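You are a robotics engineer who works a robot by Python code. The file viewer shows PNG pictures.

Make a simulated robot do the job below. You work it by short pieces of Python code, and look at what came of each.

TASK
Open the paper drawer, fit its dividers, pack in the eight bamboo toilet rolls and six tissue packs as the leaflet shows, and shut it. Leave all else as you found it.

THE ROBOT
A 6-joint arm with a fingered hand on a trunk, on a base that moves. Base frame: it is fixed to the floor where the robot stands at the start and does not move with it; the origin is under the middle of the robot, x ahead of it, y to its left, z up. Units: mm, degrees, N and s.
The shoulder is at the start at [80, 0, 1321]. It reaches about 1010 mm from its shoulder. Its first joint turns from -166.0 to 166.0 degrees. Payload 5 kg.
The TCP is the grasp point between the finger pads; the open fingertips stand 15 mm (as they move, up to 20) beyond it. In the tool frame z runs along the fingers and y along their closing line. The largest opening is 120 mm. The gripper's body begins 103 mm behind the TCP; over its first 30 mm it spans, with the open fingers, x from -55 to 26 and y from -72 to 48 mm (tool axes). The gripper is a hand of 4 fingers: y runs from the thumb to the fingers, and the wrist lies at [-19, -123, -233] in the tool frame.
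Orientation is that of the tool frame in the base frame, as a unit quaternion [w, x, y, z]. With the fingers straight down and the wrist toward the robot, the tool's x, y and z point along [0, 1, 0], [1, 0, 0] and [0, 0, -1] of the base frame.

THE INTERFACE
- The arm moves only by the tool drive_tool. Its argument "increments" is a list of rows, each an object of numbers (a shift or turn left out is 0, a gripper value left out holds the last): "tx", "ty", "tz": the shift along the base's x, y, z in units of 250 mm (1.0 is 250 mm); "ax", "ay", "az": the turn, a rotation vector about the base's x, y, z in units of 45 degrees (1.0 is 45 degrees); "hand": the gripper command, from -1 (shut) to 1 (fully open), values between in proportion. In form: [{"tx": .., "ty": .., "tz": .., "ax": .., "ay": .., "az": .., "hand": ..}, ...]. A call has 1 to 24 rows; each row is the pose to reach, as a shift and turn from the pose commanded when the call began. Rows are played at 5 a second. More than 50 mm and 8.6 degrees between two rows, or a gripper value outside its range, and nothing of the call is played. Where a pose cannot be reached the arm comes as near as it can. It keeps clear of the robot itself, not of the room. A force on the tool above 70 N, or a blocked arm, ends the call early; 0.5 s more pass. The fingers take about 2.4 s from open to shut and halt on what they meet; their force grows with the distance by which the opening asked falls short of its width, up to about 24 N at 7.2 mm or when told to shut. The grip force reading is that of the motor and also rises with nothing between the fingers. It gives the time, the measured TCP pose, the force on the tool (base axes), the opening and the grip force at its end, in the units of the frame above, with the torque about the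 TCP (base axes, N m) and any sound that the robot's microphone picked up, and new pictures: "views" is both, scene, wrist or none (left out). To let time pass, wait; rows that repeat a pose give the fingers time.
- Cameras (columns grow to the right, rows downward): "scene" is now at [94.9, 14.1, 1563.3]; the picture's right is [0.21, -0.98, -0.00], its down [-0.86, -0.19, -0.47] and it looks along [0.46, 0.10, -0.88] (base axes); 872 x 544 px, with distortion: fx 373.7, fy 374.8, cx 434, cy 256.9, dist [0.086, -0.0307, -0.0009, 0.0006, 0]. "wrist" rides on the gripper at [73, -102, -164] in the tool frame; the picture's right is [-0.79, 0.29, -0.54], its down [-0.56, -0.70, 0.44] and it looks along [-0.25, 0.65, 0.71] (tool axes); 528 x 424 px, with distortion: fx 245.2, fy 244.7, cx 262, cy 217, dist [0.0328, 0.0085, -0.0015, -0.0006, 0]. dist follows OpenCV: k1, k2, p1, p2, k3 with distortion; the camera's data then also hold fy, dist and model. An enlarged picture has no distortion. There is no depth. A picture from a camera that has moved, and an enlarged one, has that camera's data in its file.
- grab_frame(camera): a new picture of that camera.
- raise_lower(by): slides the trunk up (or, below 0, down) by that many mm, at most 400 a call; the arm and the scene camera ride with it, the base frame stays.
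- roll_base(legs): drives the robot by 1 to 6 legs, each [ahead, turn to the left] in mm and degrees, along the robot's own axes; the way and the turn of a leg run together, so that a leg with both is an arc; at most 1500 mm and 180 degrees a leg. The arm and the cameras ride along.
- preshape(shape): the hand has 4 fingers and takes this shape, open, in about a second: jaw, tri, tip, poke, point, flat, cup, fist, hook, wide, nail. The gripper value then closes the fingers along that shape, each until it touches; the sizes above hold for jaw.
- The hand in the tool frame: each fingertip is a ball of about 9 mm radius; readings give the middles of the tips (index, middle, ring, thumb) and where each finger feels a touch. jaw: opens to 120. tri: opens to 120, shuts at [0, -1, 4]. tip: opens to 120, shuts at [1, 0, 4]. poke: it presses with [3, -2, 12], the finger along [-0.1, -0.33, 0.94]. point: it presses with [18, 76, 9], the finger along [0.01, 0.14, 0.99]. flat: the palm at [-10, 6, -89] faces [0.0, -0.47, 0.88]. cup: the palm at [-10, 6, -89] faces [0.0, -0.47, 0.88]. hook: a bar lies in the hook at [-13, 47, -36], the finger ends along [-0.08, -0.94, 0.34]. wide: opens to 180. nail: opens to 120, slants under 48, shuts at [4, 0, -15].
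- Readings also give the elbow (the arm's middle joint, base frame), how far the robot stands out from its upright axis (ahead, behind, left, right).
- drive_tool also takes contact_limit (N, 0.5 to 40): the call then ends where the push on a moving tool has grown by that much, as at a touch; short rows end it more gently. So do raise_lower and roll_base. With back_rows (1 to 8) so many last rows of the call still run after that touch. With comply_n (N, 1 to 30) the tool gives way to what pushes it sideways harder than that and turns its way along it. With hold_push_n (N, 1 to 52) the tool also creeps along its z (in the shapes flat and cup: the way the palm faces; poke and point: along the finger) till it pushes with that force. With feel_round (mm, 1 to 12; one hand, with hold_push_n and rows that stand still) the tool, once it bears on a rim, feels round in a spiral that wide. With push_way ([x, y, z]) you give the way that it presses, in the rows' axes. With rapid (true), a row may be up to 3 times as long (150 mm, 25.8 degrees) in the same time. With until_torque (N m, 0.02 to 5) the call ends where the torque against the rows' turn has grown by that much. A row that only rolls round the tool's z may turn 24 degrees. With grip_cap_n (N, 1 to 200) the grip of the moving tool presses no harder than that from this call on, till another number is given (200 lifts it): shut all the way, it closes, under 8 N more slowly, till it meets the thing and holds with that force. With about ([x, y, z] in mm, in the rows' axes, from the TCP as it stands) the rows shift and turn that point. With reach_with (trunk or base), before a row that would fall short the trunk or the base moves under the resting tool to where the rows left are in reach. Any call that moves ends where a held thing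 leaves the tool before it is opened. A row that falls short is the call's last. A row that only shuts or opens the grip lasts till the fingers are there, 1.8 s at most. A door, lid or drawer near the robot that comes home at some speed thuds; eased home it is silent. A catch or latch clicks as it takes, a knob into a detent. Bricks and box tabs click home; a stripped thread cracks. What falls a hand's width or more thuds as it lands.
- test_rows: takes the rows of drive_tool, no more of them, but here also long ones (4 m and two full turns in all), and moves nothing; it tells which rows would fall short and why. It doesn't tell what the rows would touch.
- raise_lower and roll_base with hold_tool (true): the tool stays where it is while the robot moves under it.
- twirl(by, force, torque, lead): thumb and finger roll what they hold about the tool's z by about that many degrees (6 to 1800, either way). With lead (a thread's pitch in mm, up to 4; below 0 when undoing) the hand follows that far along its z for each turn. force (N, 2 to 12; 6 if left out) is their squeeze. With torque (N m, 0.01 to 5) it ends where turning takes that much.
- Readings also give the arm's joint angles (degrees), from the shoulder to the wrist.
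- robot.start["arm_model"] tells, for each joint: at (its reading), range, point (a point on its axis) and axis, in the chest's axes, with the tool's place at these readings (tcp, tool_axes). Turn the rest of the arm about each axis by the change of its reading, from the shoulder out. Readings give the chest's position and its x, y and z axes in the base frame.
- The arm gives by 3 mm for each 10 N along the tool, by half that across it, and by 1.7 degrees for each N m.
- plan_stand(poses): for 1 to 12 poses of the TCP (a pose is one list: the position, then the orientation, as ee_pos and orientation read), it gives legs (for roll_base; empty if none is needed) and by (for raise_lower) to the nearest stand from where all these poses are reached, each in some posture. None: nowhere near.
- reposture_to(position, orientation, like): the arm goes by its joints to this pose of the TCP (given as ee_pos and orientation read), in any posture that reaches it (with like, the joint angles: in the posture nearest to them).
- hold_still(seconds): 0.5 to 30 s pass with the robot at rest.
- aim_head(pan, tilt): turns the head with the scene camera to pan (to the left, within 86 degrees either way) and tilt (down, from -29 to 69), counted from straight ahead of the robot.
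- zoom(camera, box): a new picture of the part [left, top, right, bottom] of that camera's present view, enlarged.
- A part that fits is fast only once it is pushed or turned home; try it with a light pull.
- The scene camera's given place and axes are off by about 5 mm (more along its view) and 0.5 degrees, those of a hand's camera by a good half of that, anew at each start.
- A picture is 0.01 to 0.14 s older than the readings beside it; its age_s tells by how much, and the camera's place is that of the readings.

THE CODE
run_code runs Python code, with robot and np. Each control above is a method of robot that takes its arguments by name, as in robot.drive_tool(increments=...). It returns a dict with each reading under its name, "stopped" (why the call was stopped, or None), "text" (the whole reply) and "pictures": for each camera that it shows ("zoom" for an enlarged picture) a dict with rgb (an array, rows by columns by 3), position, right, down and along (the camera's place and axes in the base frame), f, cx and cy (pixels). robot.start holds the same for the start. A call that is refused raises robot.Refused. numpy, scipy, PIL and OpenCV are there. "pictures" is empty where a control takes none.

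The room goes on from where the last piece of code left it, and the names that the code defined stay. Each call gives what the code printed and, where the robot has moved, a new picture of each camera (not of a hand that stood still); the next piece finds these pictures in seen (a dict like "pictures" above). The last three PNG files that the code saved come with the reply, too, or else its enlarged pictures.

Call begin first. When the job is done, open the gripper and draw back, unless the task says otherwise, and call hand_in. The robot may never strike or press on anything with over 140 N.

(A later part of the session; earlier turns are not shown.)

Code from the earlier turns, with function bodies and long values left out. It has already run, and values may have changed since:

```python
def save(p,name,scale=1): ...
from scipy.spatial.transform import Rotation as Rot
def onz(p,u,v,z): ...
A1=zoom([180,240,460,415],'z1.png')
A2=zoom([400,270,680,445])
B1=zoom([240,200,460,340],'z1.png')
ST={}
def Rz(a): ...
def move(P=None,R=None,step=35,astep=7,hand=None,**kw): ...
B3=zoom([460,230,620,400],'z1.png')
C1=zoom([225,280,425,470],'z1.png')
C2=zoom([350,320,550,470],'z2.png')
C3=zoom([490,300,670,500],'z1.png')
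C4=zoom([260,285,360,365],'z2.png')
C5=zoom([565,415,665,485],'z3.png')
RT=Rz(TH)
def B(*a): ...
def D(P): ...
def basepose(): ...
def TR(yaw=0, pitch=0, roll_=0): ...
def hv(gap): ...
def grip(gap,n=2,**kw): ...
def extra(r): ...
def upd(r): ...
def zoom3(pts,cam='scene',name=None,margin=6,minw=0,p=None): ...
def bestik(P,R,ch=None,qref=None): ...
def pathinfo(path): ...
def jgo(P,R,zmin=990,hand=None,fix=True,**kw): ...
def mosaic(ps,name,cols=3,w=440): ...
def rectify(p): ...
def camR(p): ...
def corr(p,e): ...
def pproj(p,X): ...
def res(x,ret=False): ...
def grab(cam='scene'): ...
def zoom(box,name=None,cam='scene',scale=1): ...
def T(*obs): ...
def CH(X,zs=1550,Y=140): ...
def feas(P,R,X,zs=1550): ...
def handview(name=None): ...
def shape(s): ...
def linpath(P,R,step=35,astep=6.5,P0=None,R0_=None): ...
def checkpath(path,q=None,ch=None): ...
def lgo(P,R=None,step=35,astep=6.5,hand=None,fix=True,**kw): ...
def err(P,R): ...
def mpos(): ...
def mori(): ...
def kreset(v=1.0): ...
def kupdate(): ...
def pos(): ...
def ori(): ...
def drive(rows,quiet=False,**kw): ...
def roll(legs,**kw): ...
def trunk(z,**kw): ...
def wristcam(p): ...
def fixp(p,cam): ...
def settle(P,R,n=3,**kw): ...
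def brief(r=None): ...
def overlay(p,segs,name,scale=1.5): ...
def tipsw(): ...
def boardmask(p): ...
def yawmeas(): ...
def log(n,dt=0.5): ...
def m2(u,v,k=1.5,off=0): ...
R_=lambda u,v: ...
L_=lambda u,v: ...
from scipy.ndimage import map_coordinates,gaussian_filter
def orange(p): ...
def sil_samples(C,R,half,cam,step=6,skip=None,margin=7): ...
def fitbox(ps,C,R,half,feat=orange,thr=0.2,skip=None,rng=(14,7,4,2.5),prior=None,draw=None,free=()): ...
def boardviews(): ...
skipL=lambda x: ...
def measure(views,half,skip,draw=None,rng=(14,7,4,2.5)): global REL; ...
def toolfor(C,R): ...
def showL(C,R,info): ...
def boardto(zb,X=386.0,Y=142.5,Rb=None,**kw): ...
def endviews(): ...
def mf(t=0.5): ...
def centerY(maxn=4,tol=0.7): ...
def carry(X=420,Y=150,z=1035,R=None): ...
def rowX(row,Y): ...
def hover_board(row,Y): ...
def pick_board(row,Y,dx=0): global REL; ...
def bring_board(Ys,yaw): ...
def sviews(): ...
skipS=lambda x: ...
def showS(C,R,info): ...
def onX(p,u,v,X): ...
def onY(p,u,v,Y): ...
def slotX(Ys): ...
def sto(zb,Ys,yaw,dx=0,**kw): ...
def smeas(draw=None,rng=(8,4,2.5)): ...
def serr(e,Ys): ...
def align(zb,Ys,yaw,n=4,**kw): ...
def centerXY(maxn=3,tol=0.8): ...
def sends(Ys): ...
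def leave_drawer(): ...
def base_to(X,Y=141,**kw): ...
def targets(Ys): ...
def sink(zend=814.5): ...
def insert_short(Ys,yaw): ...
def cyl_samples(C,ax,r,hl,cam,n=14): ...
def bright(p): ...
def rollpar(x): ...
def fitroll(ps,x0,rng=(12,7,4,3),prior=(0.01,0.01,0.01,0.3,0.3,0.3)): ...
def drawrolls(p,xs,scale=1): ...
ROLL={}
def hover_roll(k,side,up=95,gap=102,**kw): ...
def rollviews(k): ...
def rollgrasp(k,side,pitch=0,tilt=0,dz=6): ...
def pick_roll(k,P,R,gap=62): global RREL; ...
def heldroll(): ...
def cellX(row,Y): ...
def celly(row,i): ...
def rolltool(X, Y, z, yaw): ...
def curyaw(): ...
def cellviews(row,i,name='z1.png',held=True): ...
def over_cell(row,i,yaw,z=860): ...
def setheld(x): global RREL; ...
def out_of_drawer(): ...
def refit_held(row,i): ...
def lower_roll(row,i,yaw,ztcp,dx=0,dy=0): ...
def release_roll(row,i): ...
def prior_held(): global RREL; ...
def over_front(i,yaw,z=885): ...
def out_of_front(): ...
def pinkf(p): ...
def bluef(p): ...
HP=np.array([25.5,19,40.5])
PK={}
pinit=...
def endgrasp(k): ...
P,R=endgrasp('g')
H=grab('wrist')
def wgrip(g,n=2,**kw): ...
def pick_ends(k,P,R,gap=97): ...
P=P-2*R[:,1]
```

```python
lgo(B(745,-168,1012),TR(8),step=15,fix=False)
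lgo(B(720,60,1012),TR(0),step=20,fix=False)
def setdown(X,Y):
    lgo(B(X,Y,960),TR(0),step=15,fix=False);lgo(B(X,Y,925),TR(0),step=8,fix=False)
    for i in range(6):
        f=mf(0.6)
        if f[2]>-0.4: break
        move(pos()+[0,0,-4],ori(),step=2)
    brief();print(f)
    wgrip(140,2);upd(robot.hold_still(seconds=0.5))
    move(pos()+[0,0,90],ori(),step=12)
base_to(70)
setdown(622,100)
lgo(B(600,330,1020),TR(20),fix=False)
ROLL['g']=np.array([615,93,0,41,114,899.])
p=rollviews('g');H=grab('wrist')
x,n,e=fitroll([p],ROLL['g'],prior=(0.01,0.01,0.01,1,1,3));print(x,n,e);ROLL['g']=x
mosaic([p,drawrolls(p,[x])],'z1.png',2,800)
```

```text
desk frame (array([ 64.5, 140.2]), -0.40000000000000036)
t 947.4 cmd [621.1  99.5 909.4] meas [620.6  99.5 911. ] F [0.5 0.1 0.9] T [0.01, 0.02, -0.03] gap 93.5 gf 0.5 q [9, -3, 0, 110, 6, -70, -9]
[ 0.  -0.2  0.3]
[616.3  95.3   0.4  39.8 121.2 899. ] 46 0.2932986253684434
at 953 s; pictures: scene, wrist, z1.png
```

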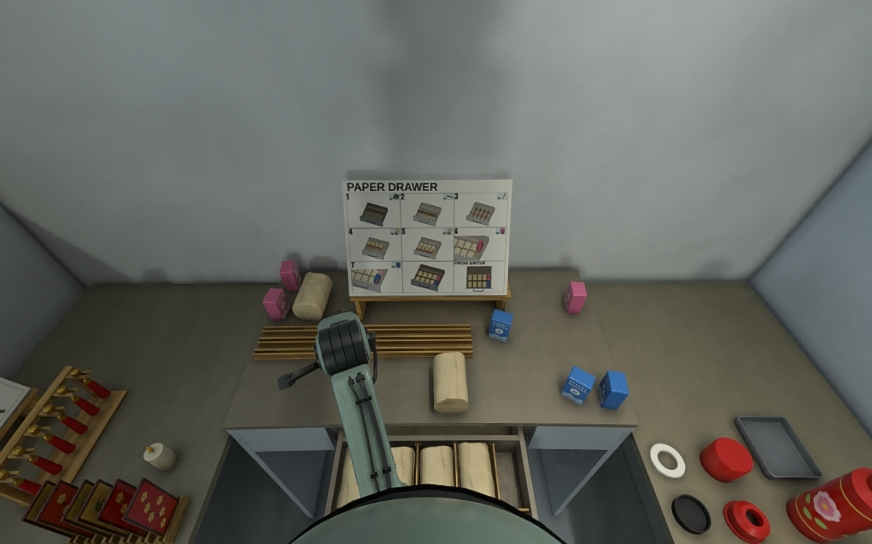

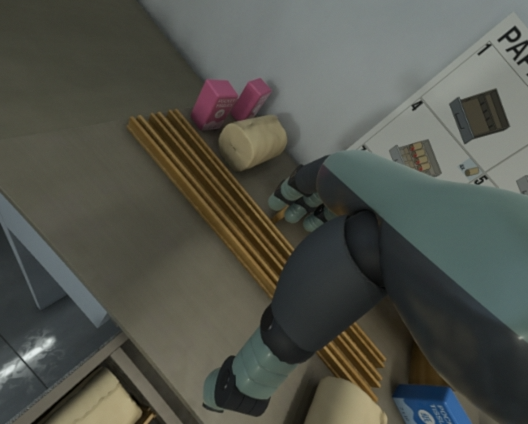

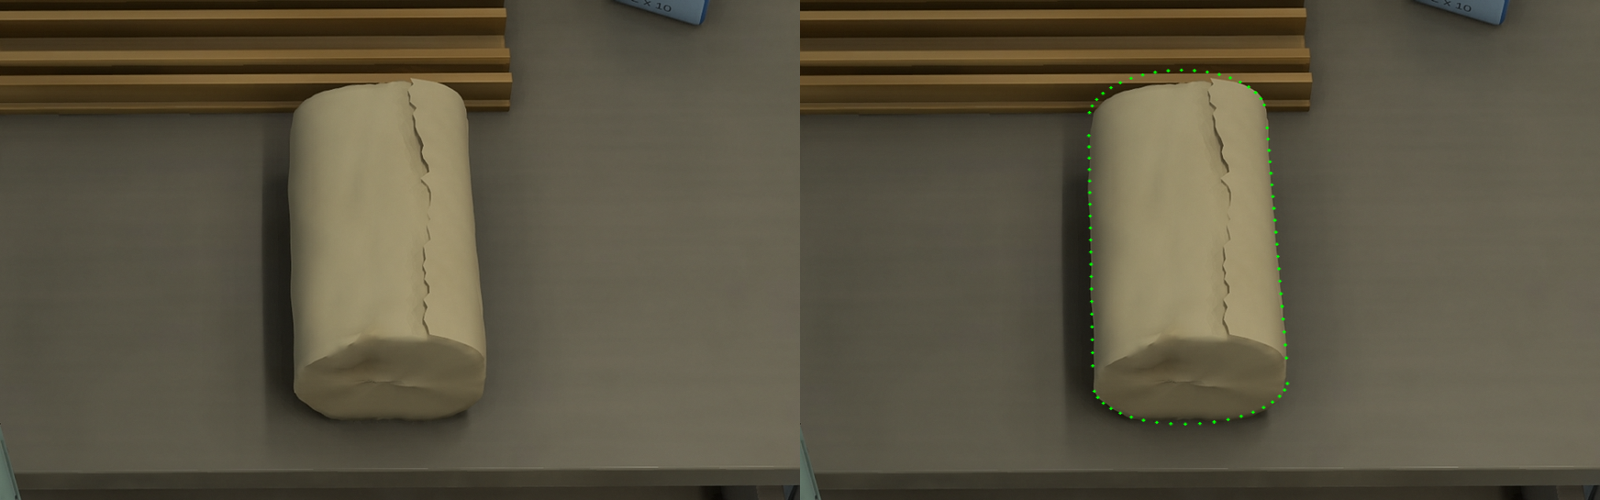

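```python
ROLL['g'][0]=615.3
base_to(190)
P,R=endgrasp('h');P=P-1.5*R[:,1]
lgo(B(780,470,1010),TR(0),fix=False)
lgo(P+[0,0,95],R,fix=False);settle(P+[0,0,95],R,2);brief()
H=grab('wrist');save(drawrolls(H,[ROLL['h']]),'z1.png',1.6)
```

```text
desk frame (array([193.2, 139. ]), -0.5)
t 960.1 cmd [ 882.6  489.8 1006.4] meas [ 883.1  490.7 1005.8] F [-0.4  0.5  0. ] T [-0.04, 0.0, -0.01] gap 140.4 gf 0.0 q [-35, 34, 0, 74, -22, -78, 37]
at 960 s; pictures: scene, wrist, z1.png
```

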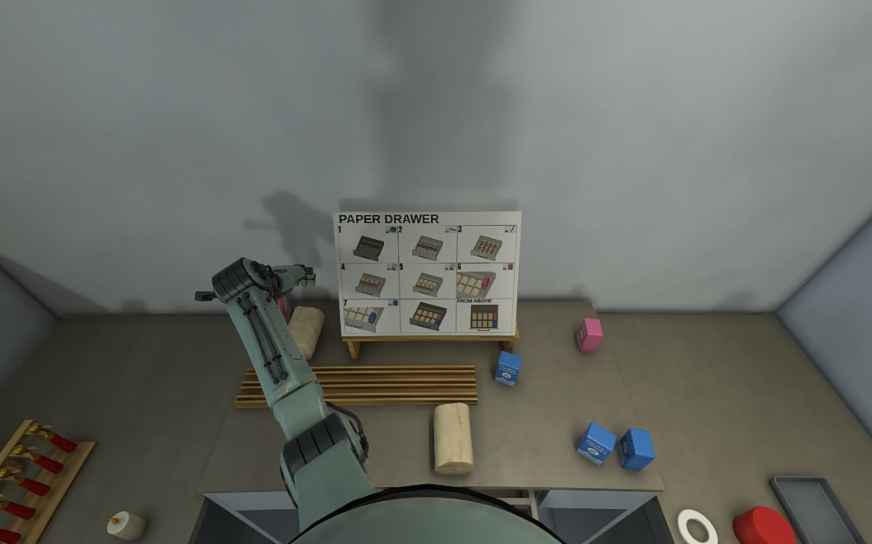

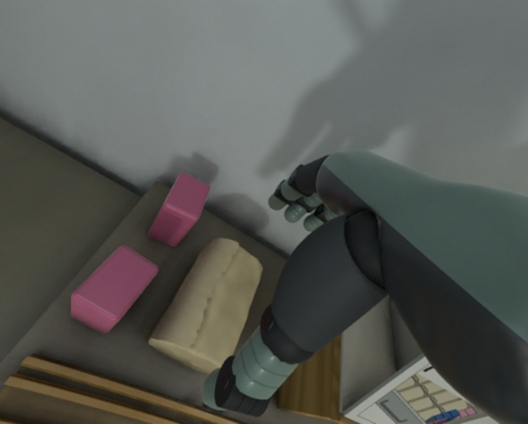

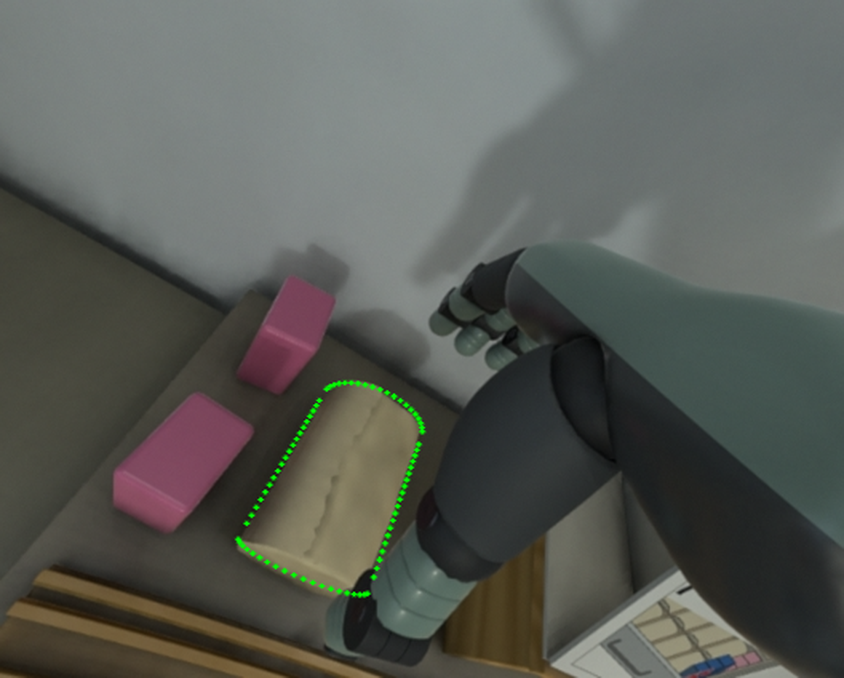

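```python
f=pick_ends('h',P,R,gap=99)
assert f[2]<-0.7
save(grab('wrist'),'z2.png',1.2)
lgo(B(870,489,1000),R,step=12,fix=False)
lgo(B(740,400,1005),TR(0),step=20,fix=False)
base_to(70)
setdown(622,300)
lgo(B(560,500,1020),TR(30),fix=False)
ROLL['h']=np.array([616,295,0,41,114,899.])
p=rollviews('h')
x,n,e=fitroll([p],ROLL['h'],prior=(0.01,0.01,0.01,1,1,3));print(x,n,e);ROLL['h']=x
mosaic([p,drawrolls(p,[x])],'z1.png',2,800)
```

```text
t 965.1 cmd [882.7 489.4 911.5] meas [883.6 489.  911.7] F [-0.8 -0.  -0.1] T [0.02, -0.04, 0.03] gap 140.6 gf 0.1 q [-36, 32, 0, 60, -25, -64, 44]
t 969.1 cmd [882.7 489.4 911.5] meas [883.8 488.9 911.5] F [ 1.4 -0.1 -0.3] T [-0.03, 0.02, 0.03] gap 98.2 gf 2.3 q [-36, 33, 0, 60, -25, -64, 44]
[[7.4, 53.9, 4.4], [-14.3, 52.8, 4.1], [-36.5, 50.9, 0.4], [0.0, -64.9, 3.9]]
before [ 0.3 -0.1 -0.1] lifted [-0.1  0.1 -1.2] 94.2 0.4
desk frame (array([ 65.6, 139.5]), 0.1999999999999993)
t 990.3 cmd [621.4 300.4 910.5] meas [621.8 301.7 912. ] F [0.3 0.4 0.2] T [-0.04, 0.03, 0.03] gap 95.8 gf 0.5 q [-23, 0, 0, 106, -14, -72, 22]
[0.1 0.1 0.8]
[615.3 299.7  -2.6  40.7 114.4 899. ] 44 0.23878621754810692
at 996 s; pictures: scene, wrist, z2.png, z1.png
```

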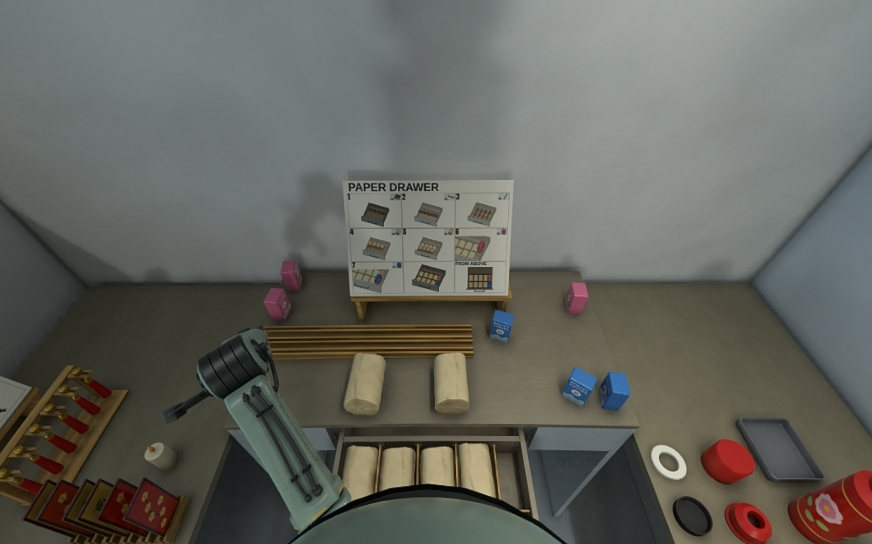

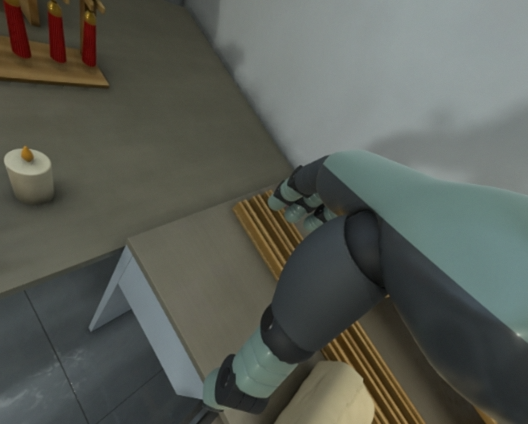

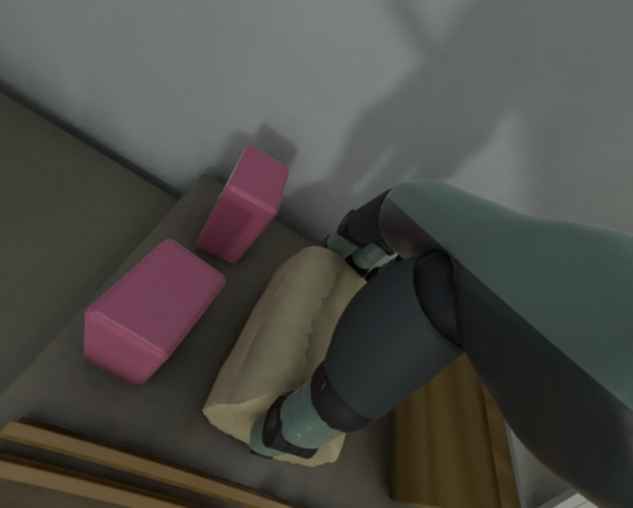

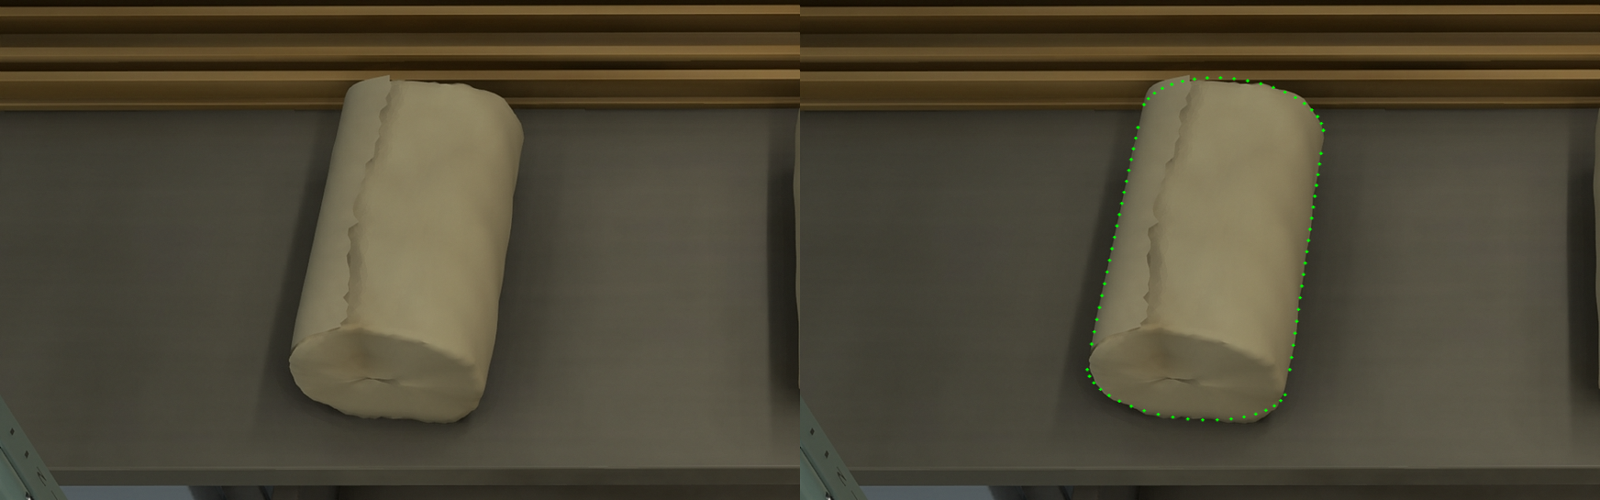

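```python
trunk(1550);shape('tri')
lgo(B(600,330,1030),TR(50),fix=False)
P,R=hover_roll('h',90)
f=pick_roll('h',P,R,61)
assert f[2]<-0.7
prior_held()
save(drawrolls(grab('wrist'),[heldroll()]),'z2.png',1.2)
move(pos()+[0,0,55],ori(),step=15)
lgo(B(600,260,985),TR(75),step=25,fix=False)
base_to(-130)
over_front(1,90)
ps=cellviews('front',1)
```

```text
t 1004.6 cmd [ 615.3  299.7 1004. ] meas [ 615.3  299.2 1003.1] F [ 0.1  0.  -0.7] T [-0.01, 0.03, 0.01] gap 103.0 gf 0.1 q [-5, 16, 0, 93, 37, -100, -73]
t 1011.8 cmd [615.5 299.8 908.7] meas [616.5 300.2 908. ] F [-0.1  1.  -0.2] T [0.01, -0.01, 0.02] gap 59.9 gf 0.8 q [-5, 14, 0, 78, 37, -88, -83]
[[11.4, 38.6, 4.7], [-10.9, 38.0, 5.1], [-33.5, -8.6, -69.5], [0.3, -42.2, 4.1]] None
before [ 0.1 -0.2  0.2] lifted [ 0.1 -0.  -1.4] 60.5 0.7
desk frame (array([-129.2,  139.7]), -0.40000000000000036)
t 1026.7 cmd [318.9 223.6 869.8] meas [318.4 223.  870.2] F [-0.3 -1.5 -1.3] T [0.01, 0.0, 0.01] gap 61.2 gf 0.8 q [6, 1, 0, 89, 37, -92, -93]
at 1027 s; pictures: scene, wrist, z2.png, z1.png
```

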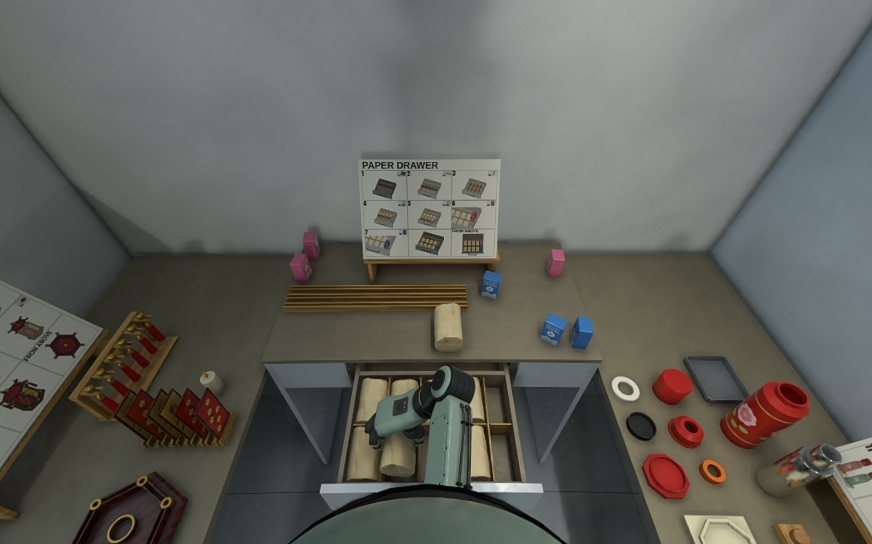

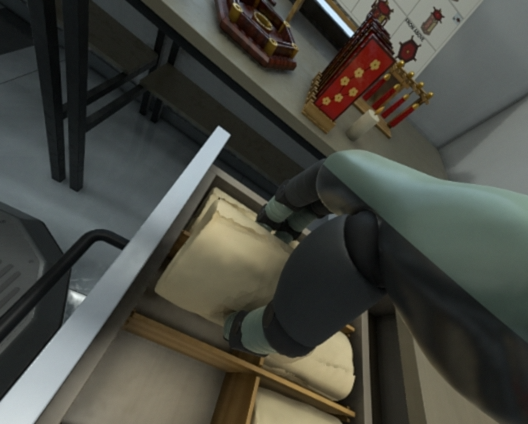

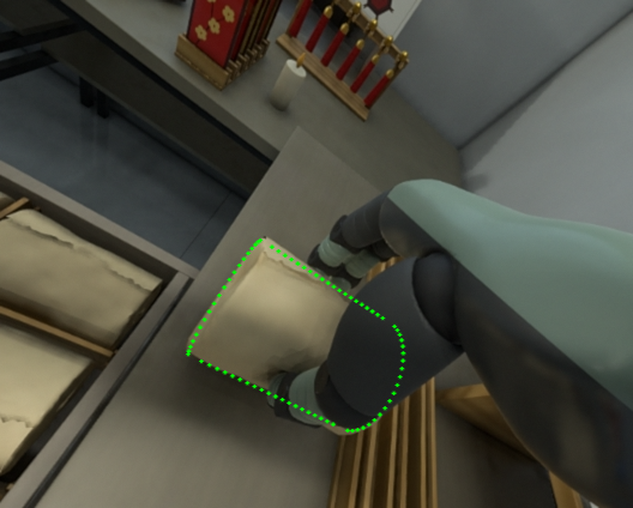

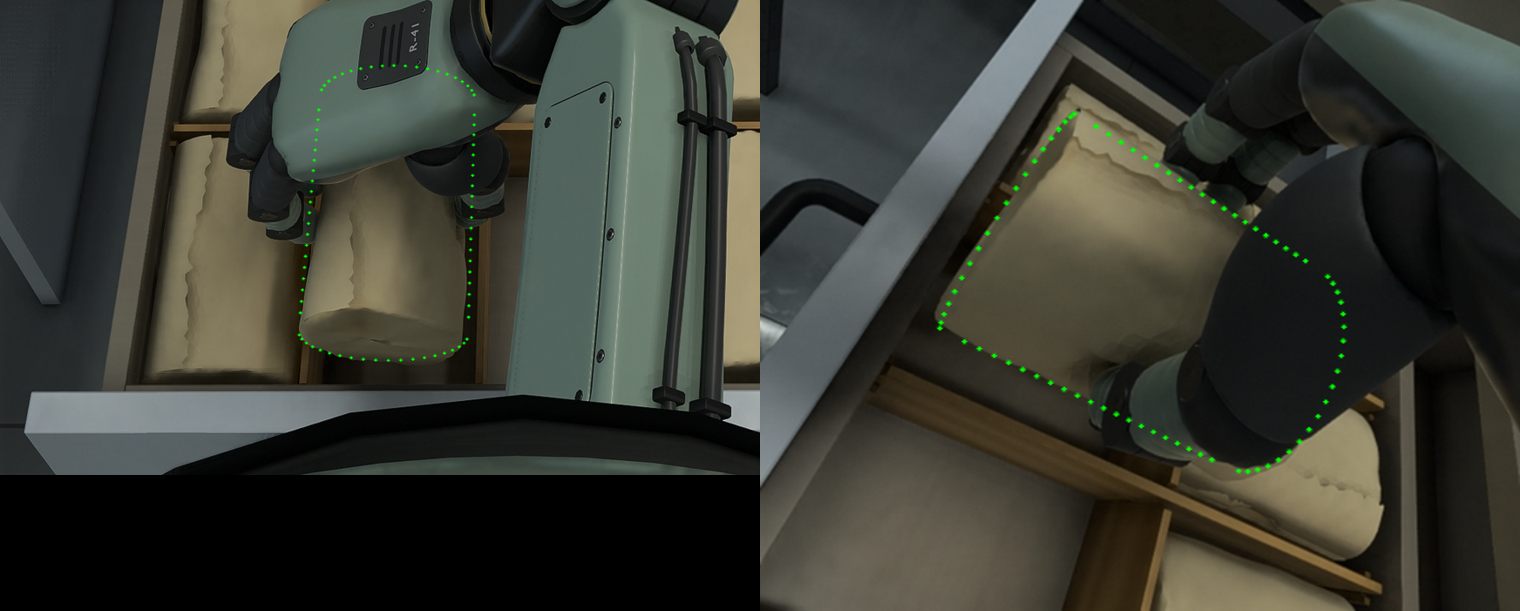

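```python
ps=lower_roll('front',1,90,815,dx=0.5,dy=-1.0)
assert ST['mean force'][2]<0.5 and abs(pos()[2]-815)<2
ps=release_roll('front',1)
out_of_front()
lgo(B(420,110,1005),TR(-30),fix=False)
base_to(0)
P,R=hover_roll('g',-90)
f=pick_roll('g',P,R,60)
assert f[2]<-0.7
prior_held()
move(pos()+[0,0,45],ori(),step=15)
lgo(B(540,110,975),TR(-75),step=25,fix=False)
base_to(-130)
over_front(2,-90)
ps=cellviews('front',2)
```

```text
[ 0.2  0.2 -1.1]
t 1031.5 cmd [319.5 222.7 814.9] meas [319.4 222.7 814.3] F [ 1.6  0.3 -1.6] T [0.03, -0.01, 0.06] gap 61.2 gf 0.4 q [6, 2, 0, 78, 37, -84, -98]
[] []
desk frame (array([  1.6, 142.2]), -0.3000000000000007)
t 1047.6 cmd [ 615.2   95.3 1004. ] meas [ 614.8   95.4 1003.8] F [ 0.1 -0.2 -0.6] T [-0.02, -0.01, 0.0] gap 103.4 gf 0.1 q [-9, 21, 0, 84, -38, -107, 87]
t 1054.1 cmd [615.4  95.3 908.9] meas [615.8  95.6 908.1] F [-0.4 -0.6  0.8] T [0.0, -0.01, 0.02] gap 62.8 gf 6.1 q [-9, 21, 0, 69, -37, -94, 97]
[[11.4, 38.8, 3.7], [-11.0, 40.4, 3.8], [-32.8, -8.3, -68.3], [0.4, -42.2, 3.0]] None
before [-0.1 -0.   0.1] lifted [-0.  -0.1 -1.2] 60.3 1.1
desk frame (array([-135.1,  139.3]), -0.3000000000000007)
t 1068.4 cmd [318.2 127.5 869.6] meas [318.3 128.2 868.3] F [-0.5  0.3 -2.2] T [-0.03, -0.01, -0.01] gap 60.5 gf 2.2 q [-18, 0, 0, 90, -35, -102, 107]
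at 1068 s; pictures: scene, wrist, z2.png, z1.png
```

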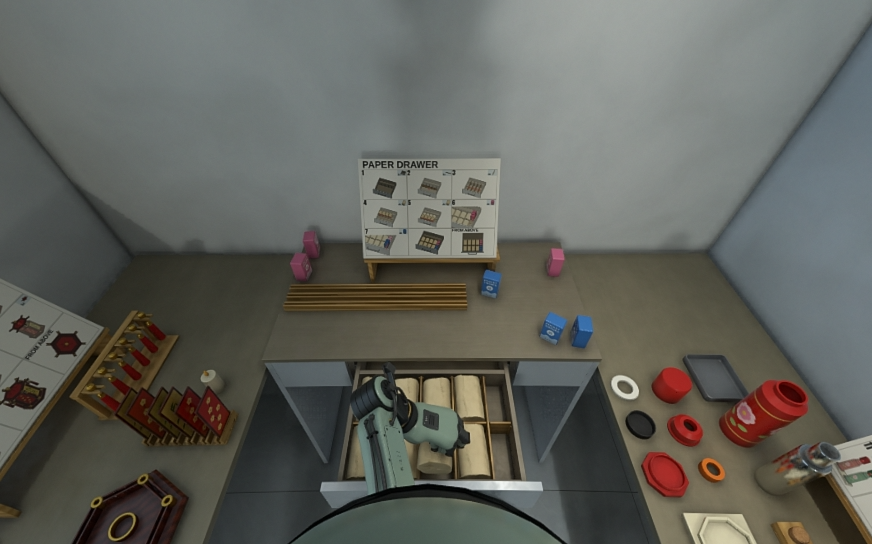

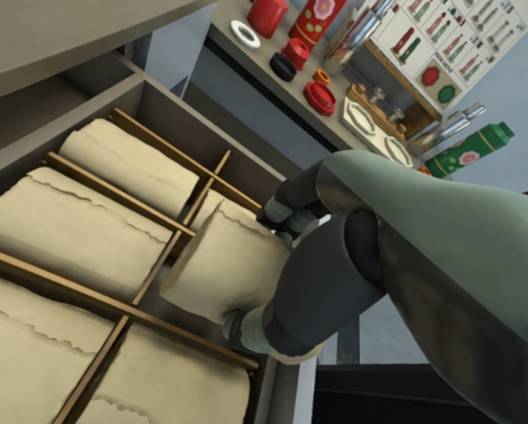

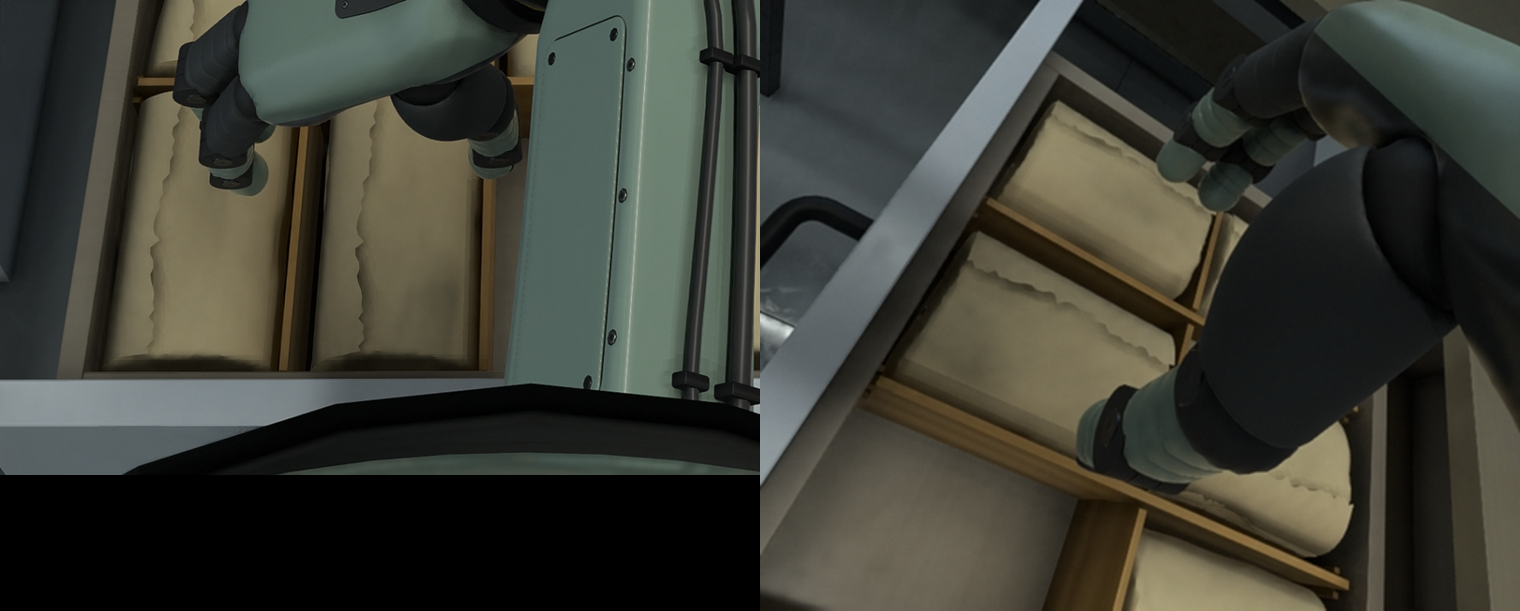

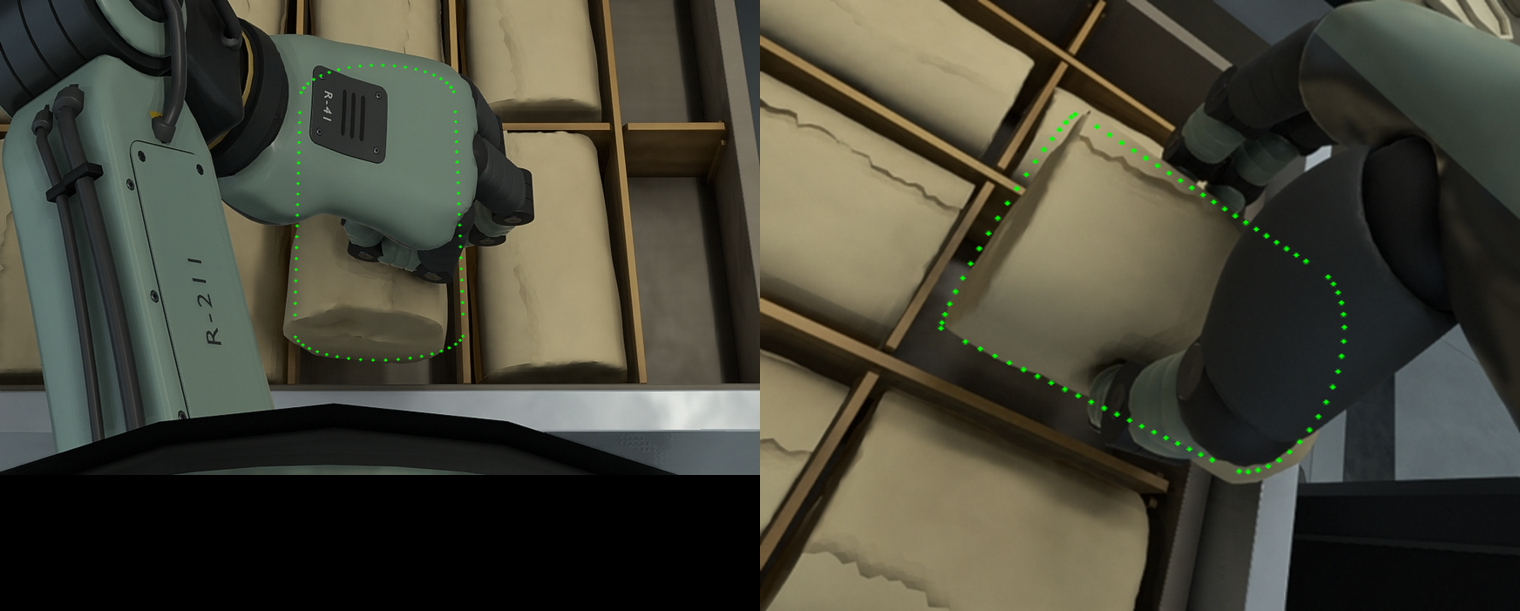

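```python
x=heldroll();x[0]-=2.0;x[1]+=3.3;x[2]-=3.8;setheld(x)
ps=lower_roll('front',2,-90,816)
```

```text
[-0.2 -0.1 -0.9]
t 1073.2 cmd [320.7 124.3 816. ] meas [321.4 124.8 816.3] F [ 0.7  0.3 -1.5] T [-0.03, 0.02, 0.0] gap 60.5 gf 1.2 q [-17, 0, 0, 81, -36, -92, 108]
at 1073 s; pictures: scene, wrist, z1.png
```

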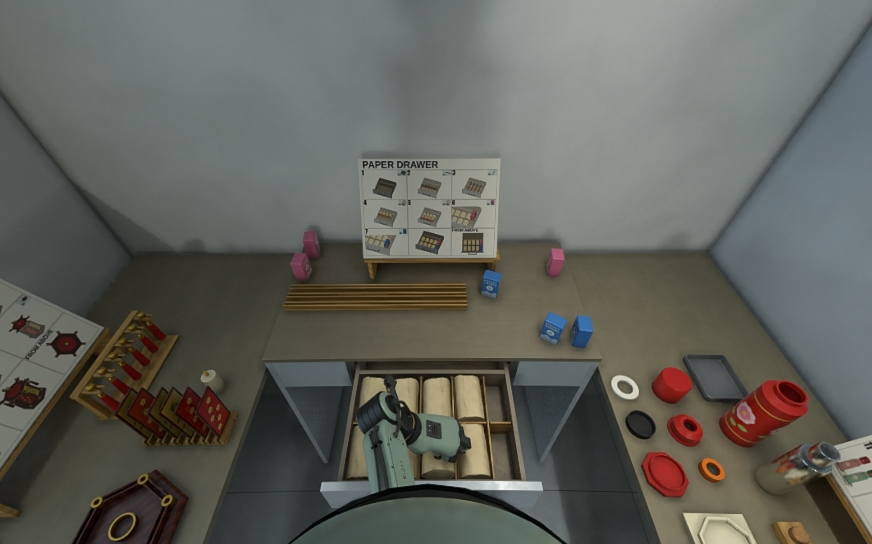

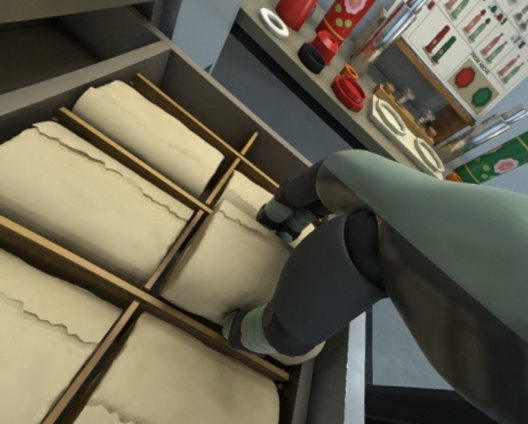

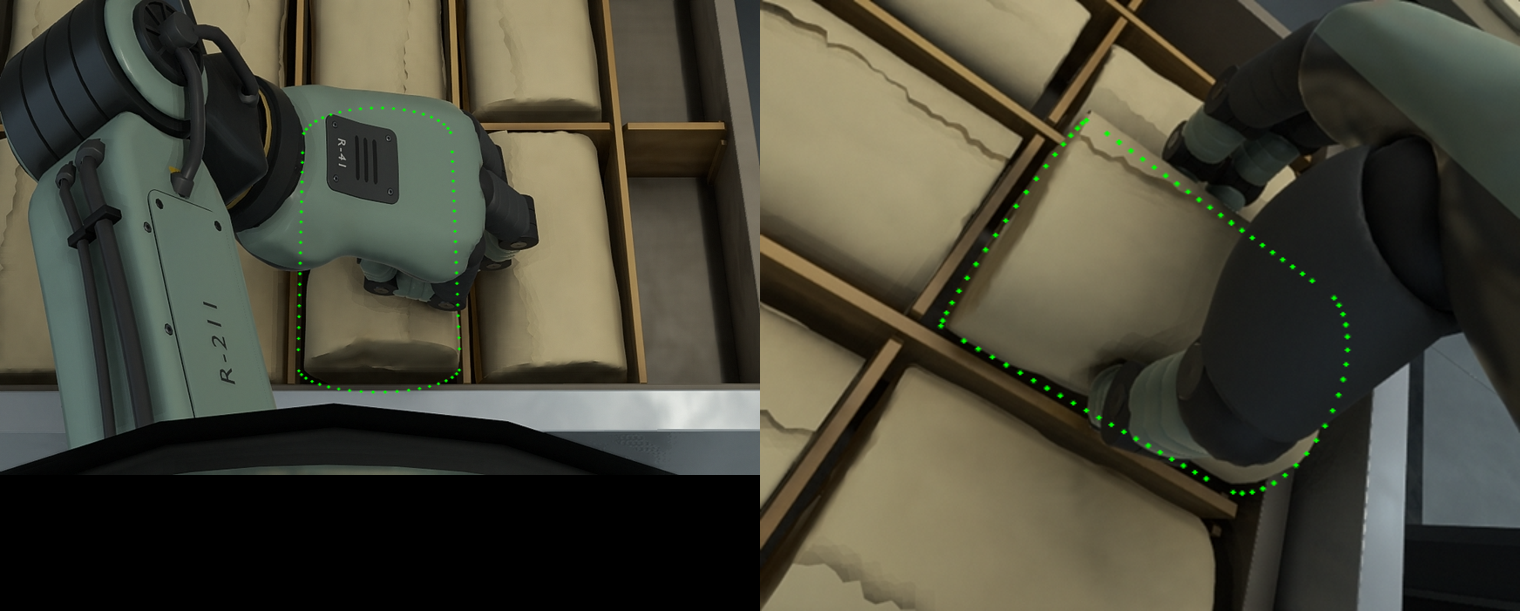

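```python
import inspect
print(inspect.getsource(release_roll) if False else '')
ps=release_roll('front',2)
out_of_front()
print(brief() if callable(brief) else '')
```

```text
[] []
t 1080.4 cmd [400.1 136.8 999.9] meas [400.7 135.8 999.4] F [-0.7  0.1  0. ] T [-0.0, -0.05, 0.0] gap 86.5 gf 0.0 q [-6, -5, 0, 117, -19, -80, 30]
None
at 1080 s; pictures: scene, wrist, z2.png
```

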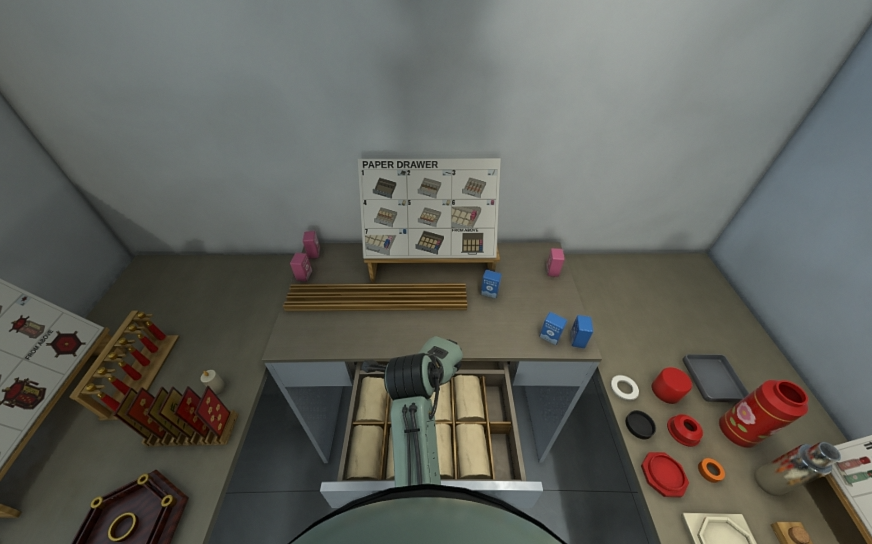

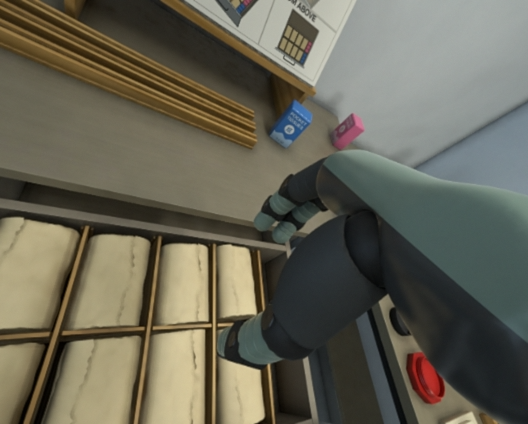

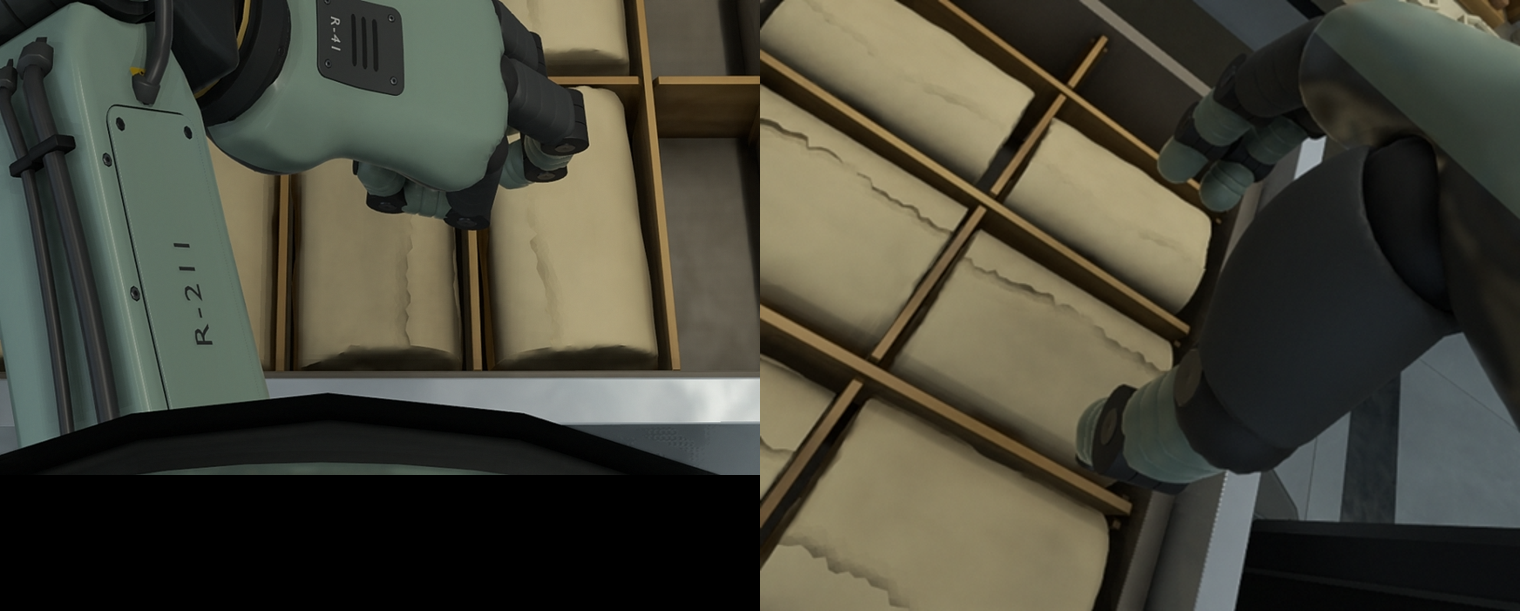

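```python
import inspect
a=zoom([448,196,502,230],'a.png'); b=zoom([360,224,412,258],'b.png'); c=zoom([448,224,502,258],'c.png'); d=zoom([404,224,456,258],'d.png')
mosaic([a,b,c,d],'m.png',2,760)
```

```text
at 1080 s; pictures: c.png, d.png, m.png
```

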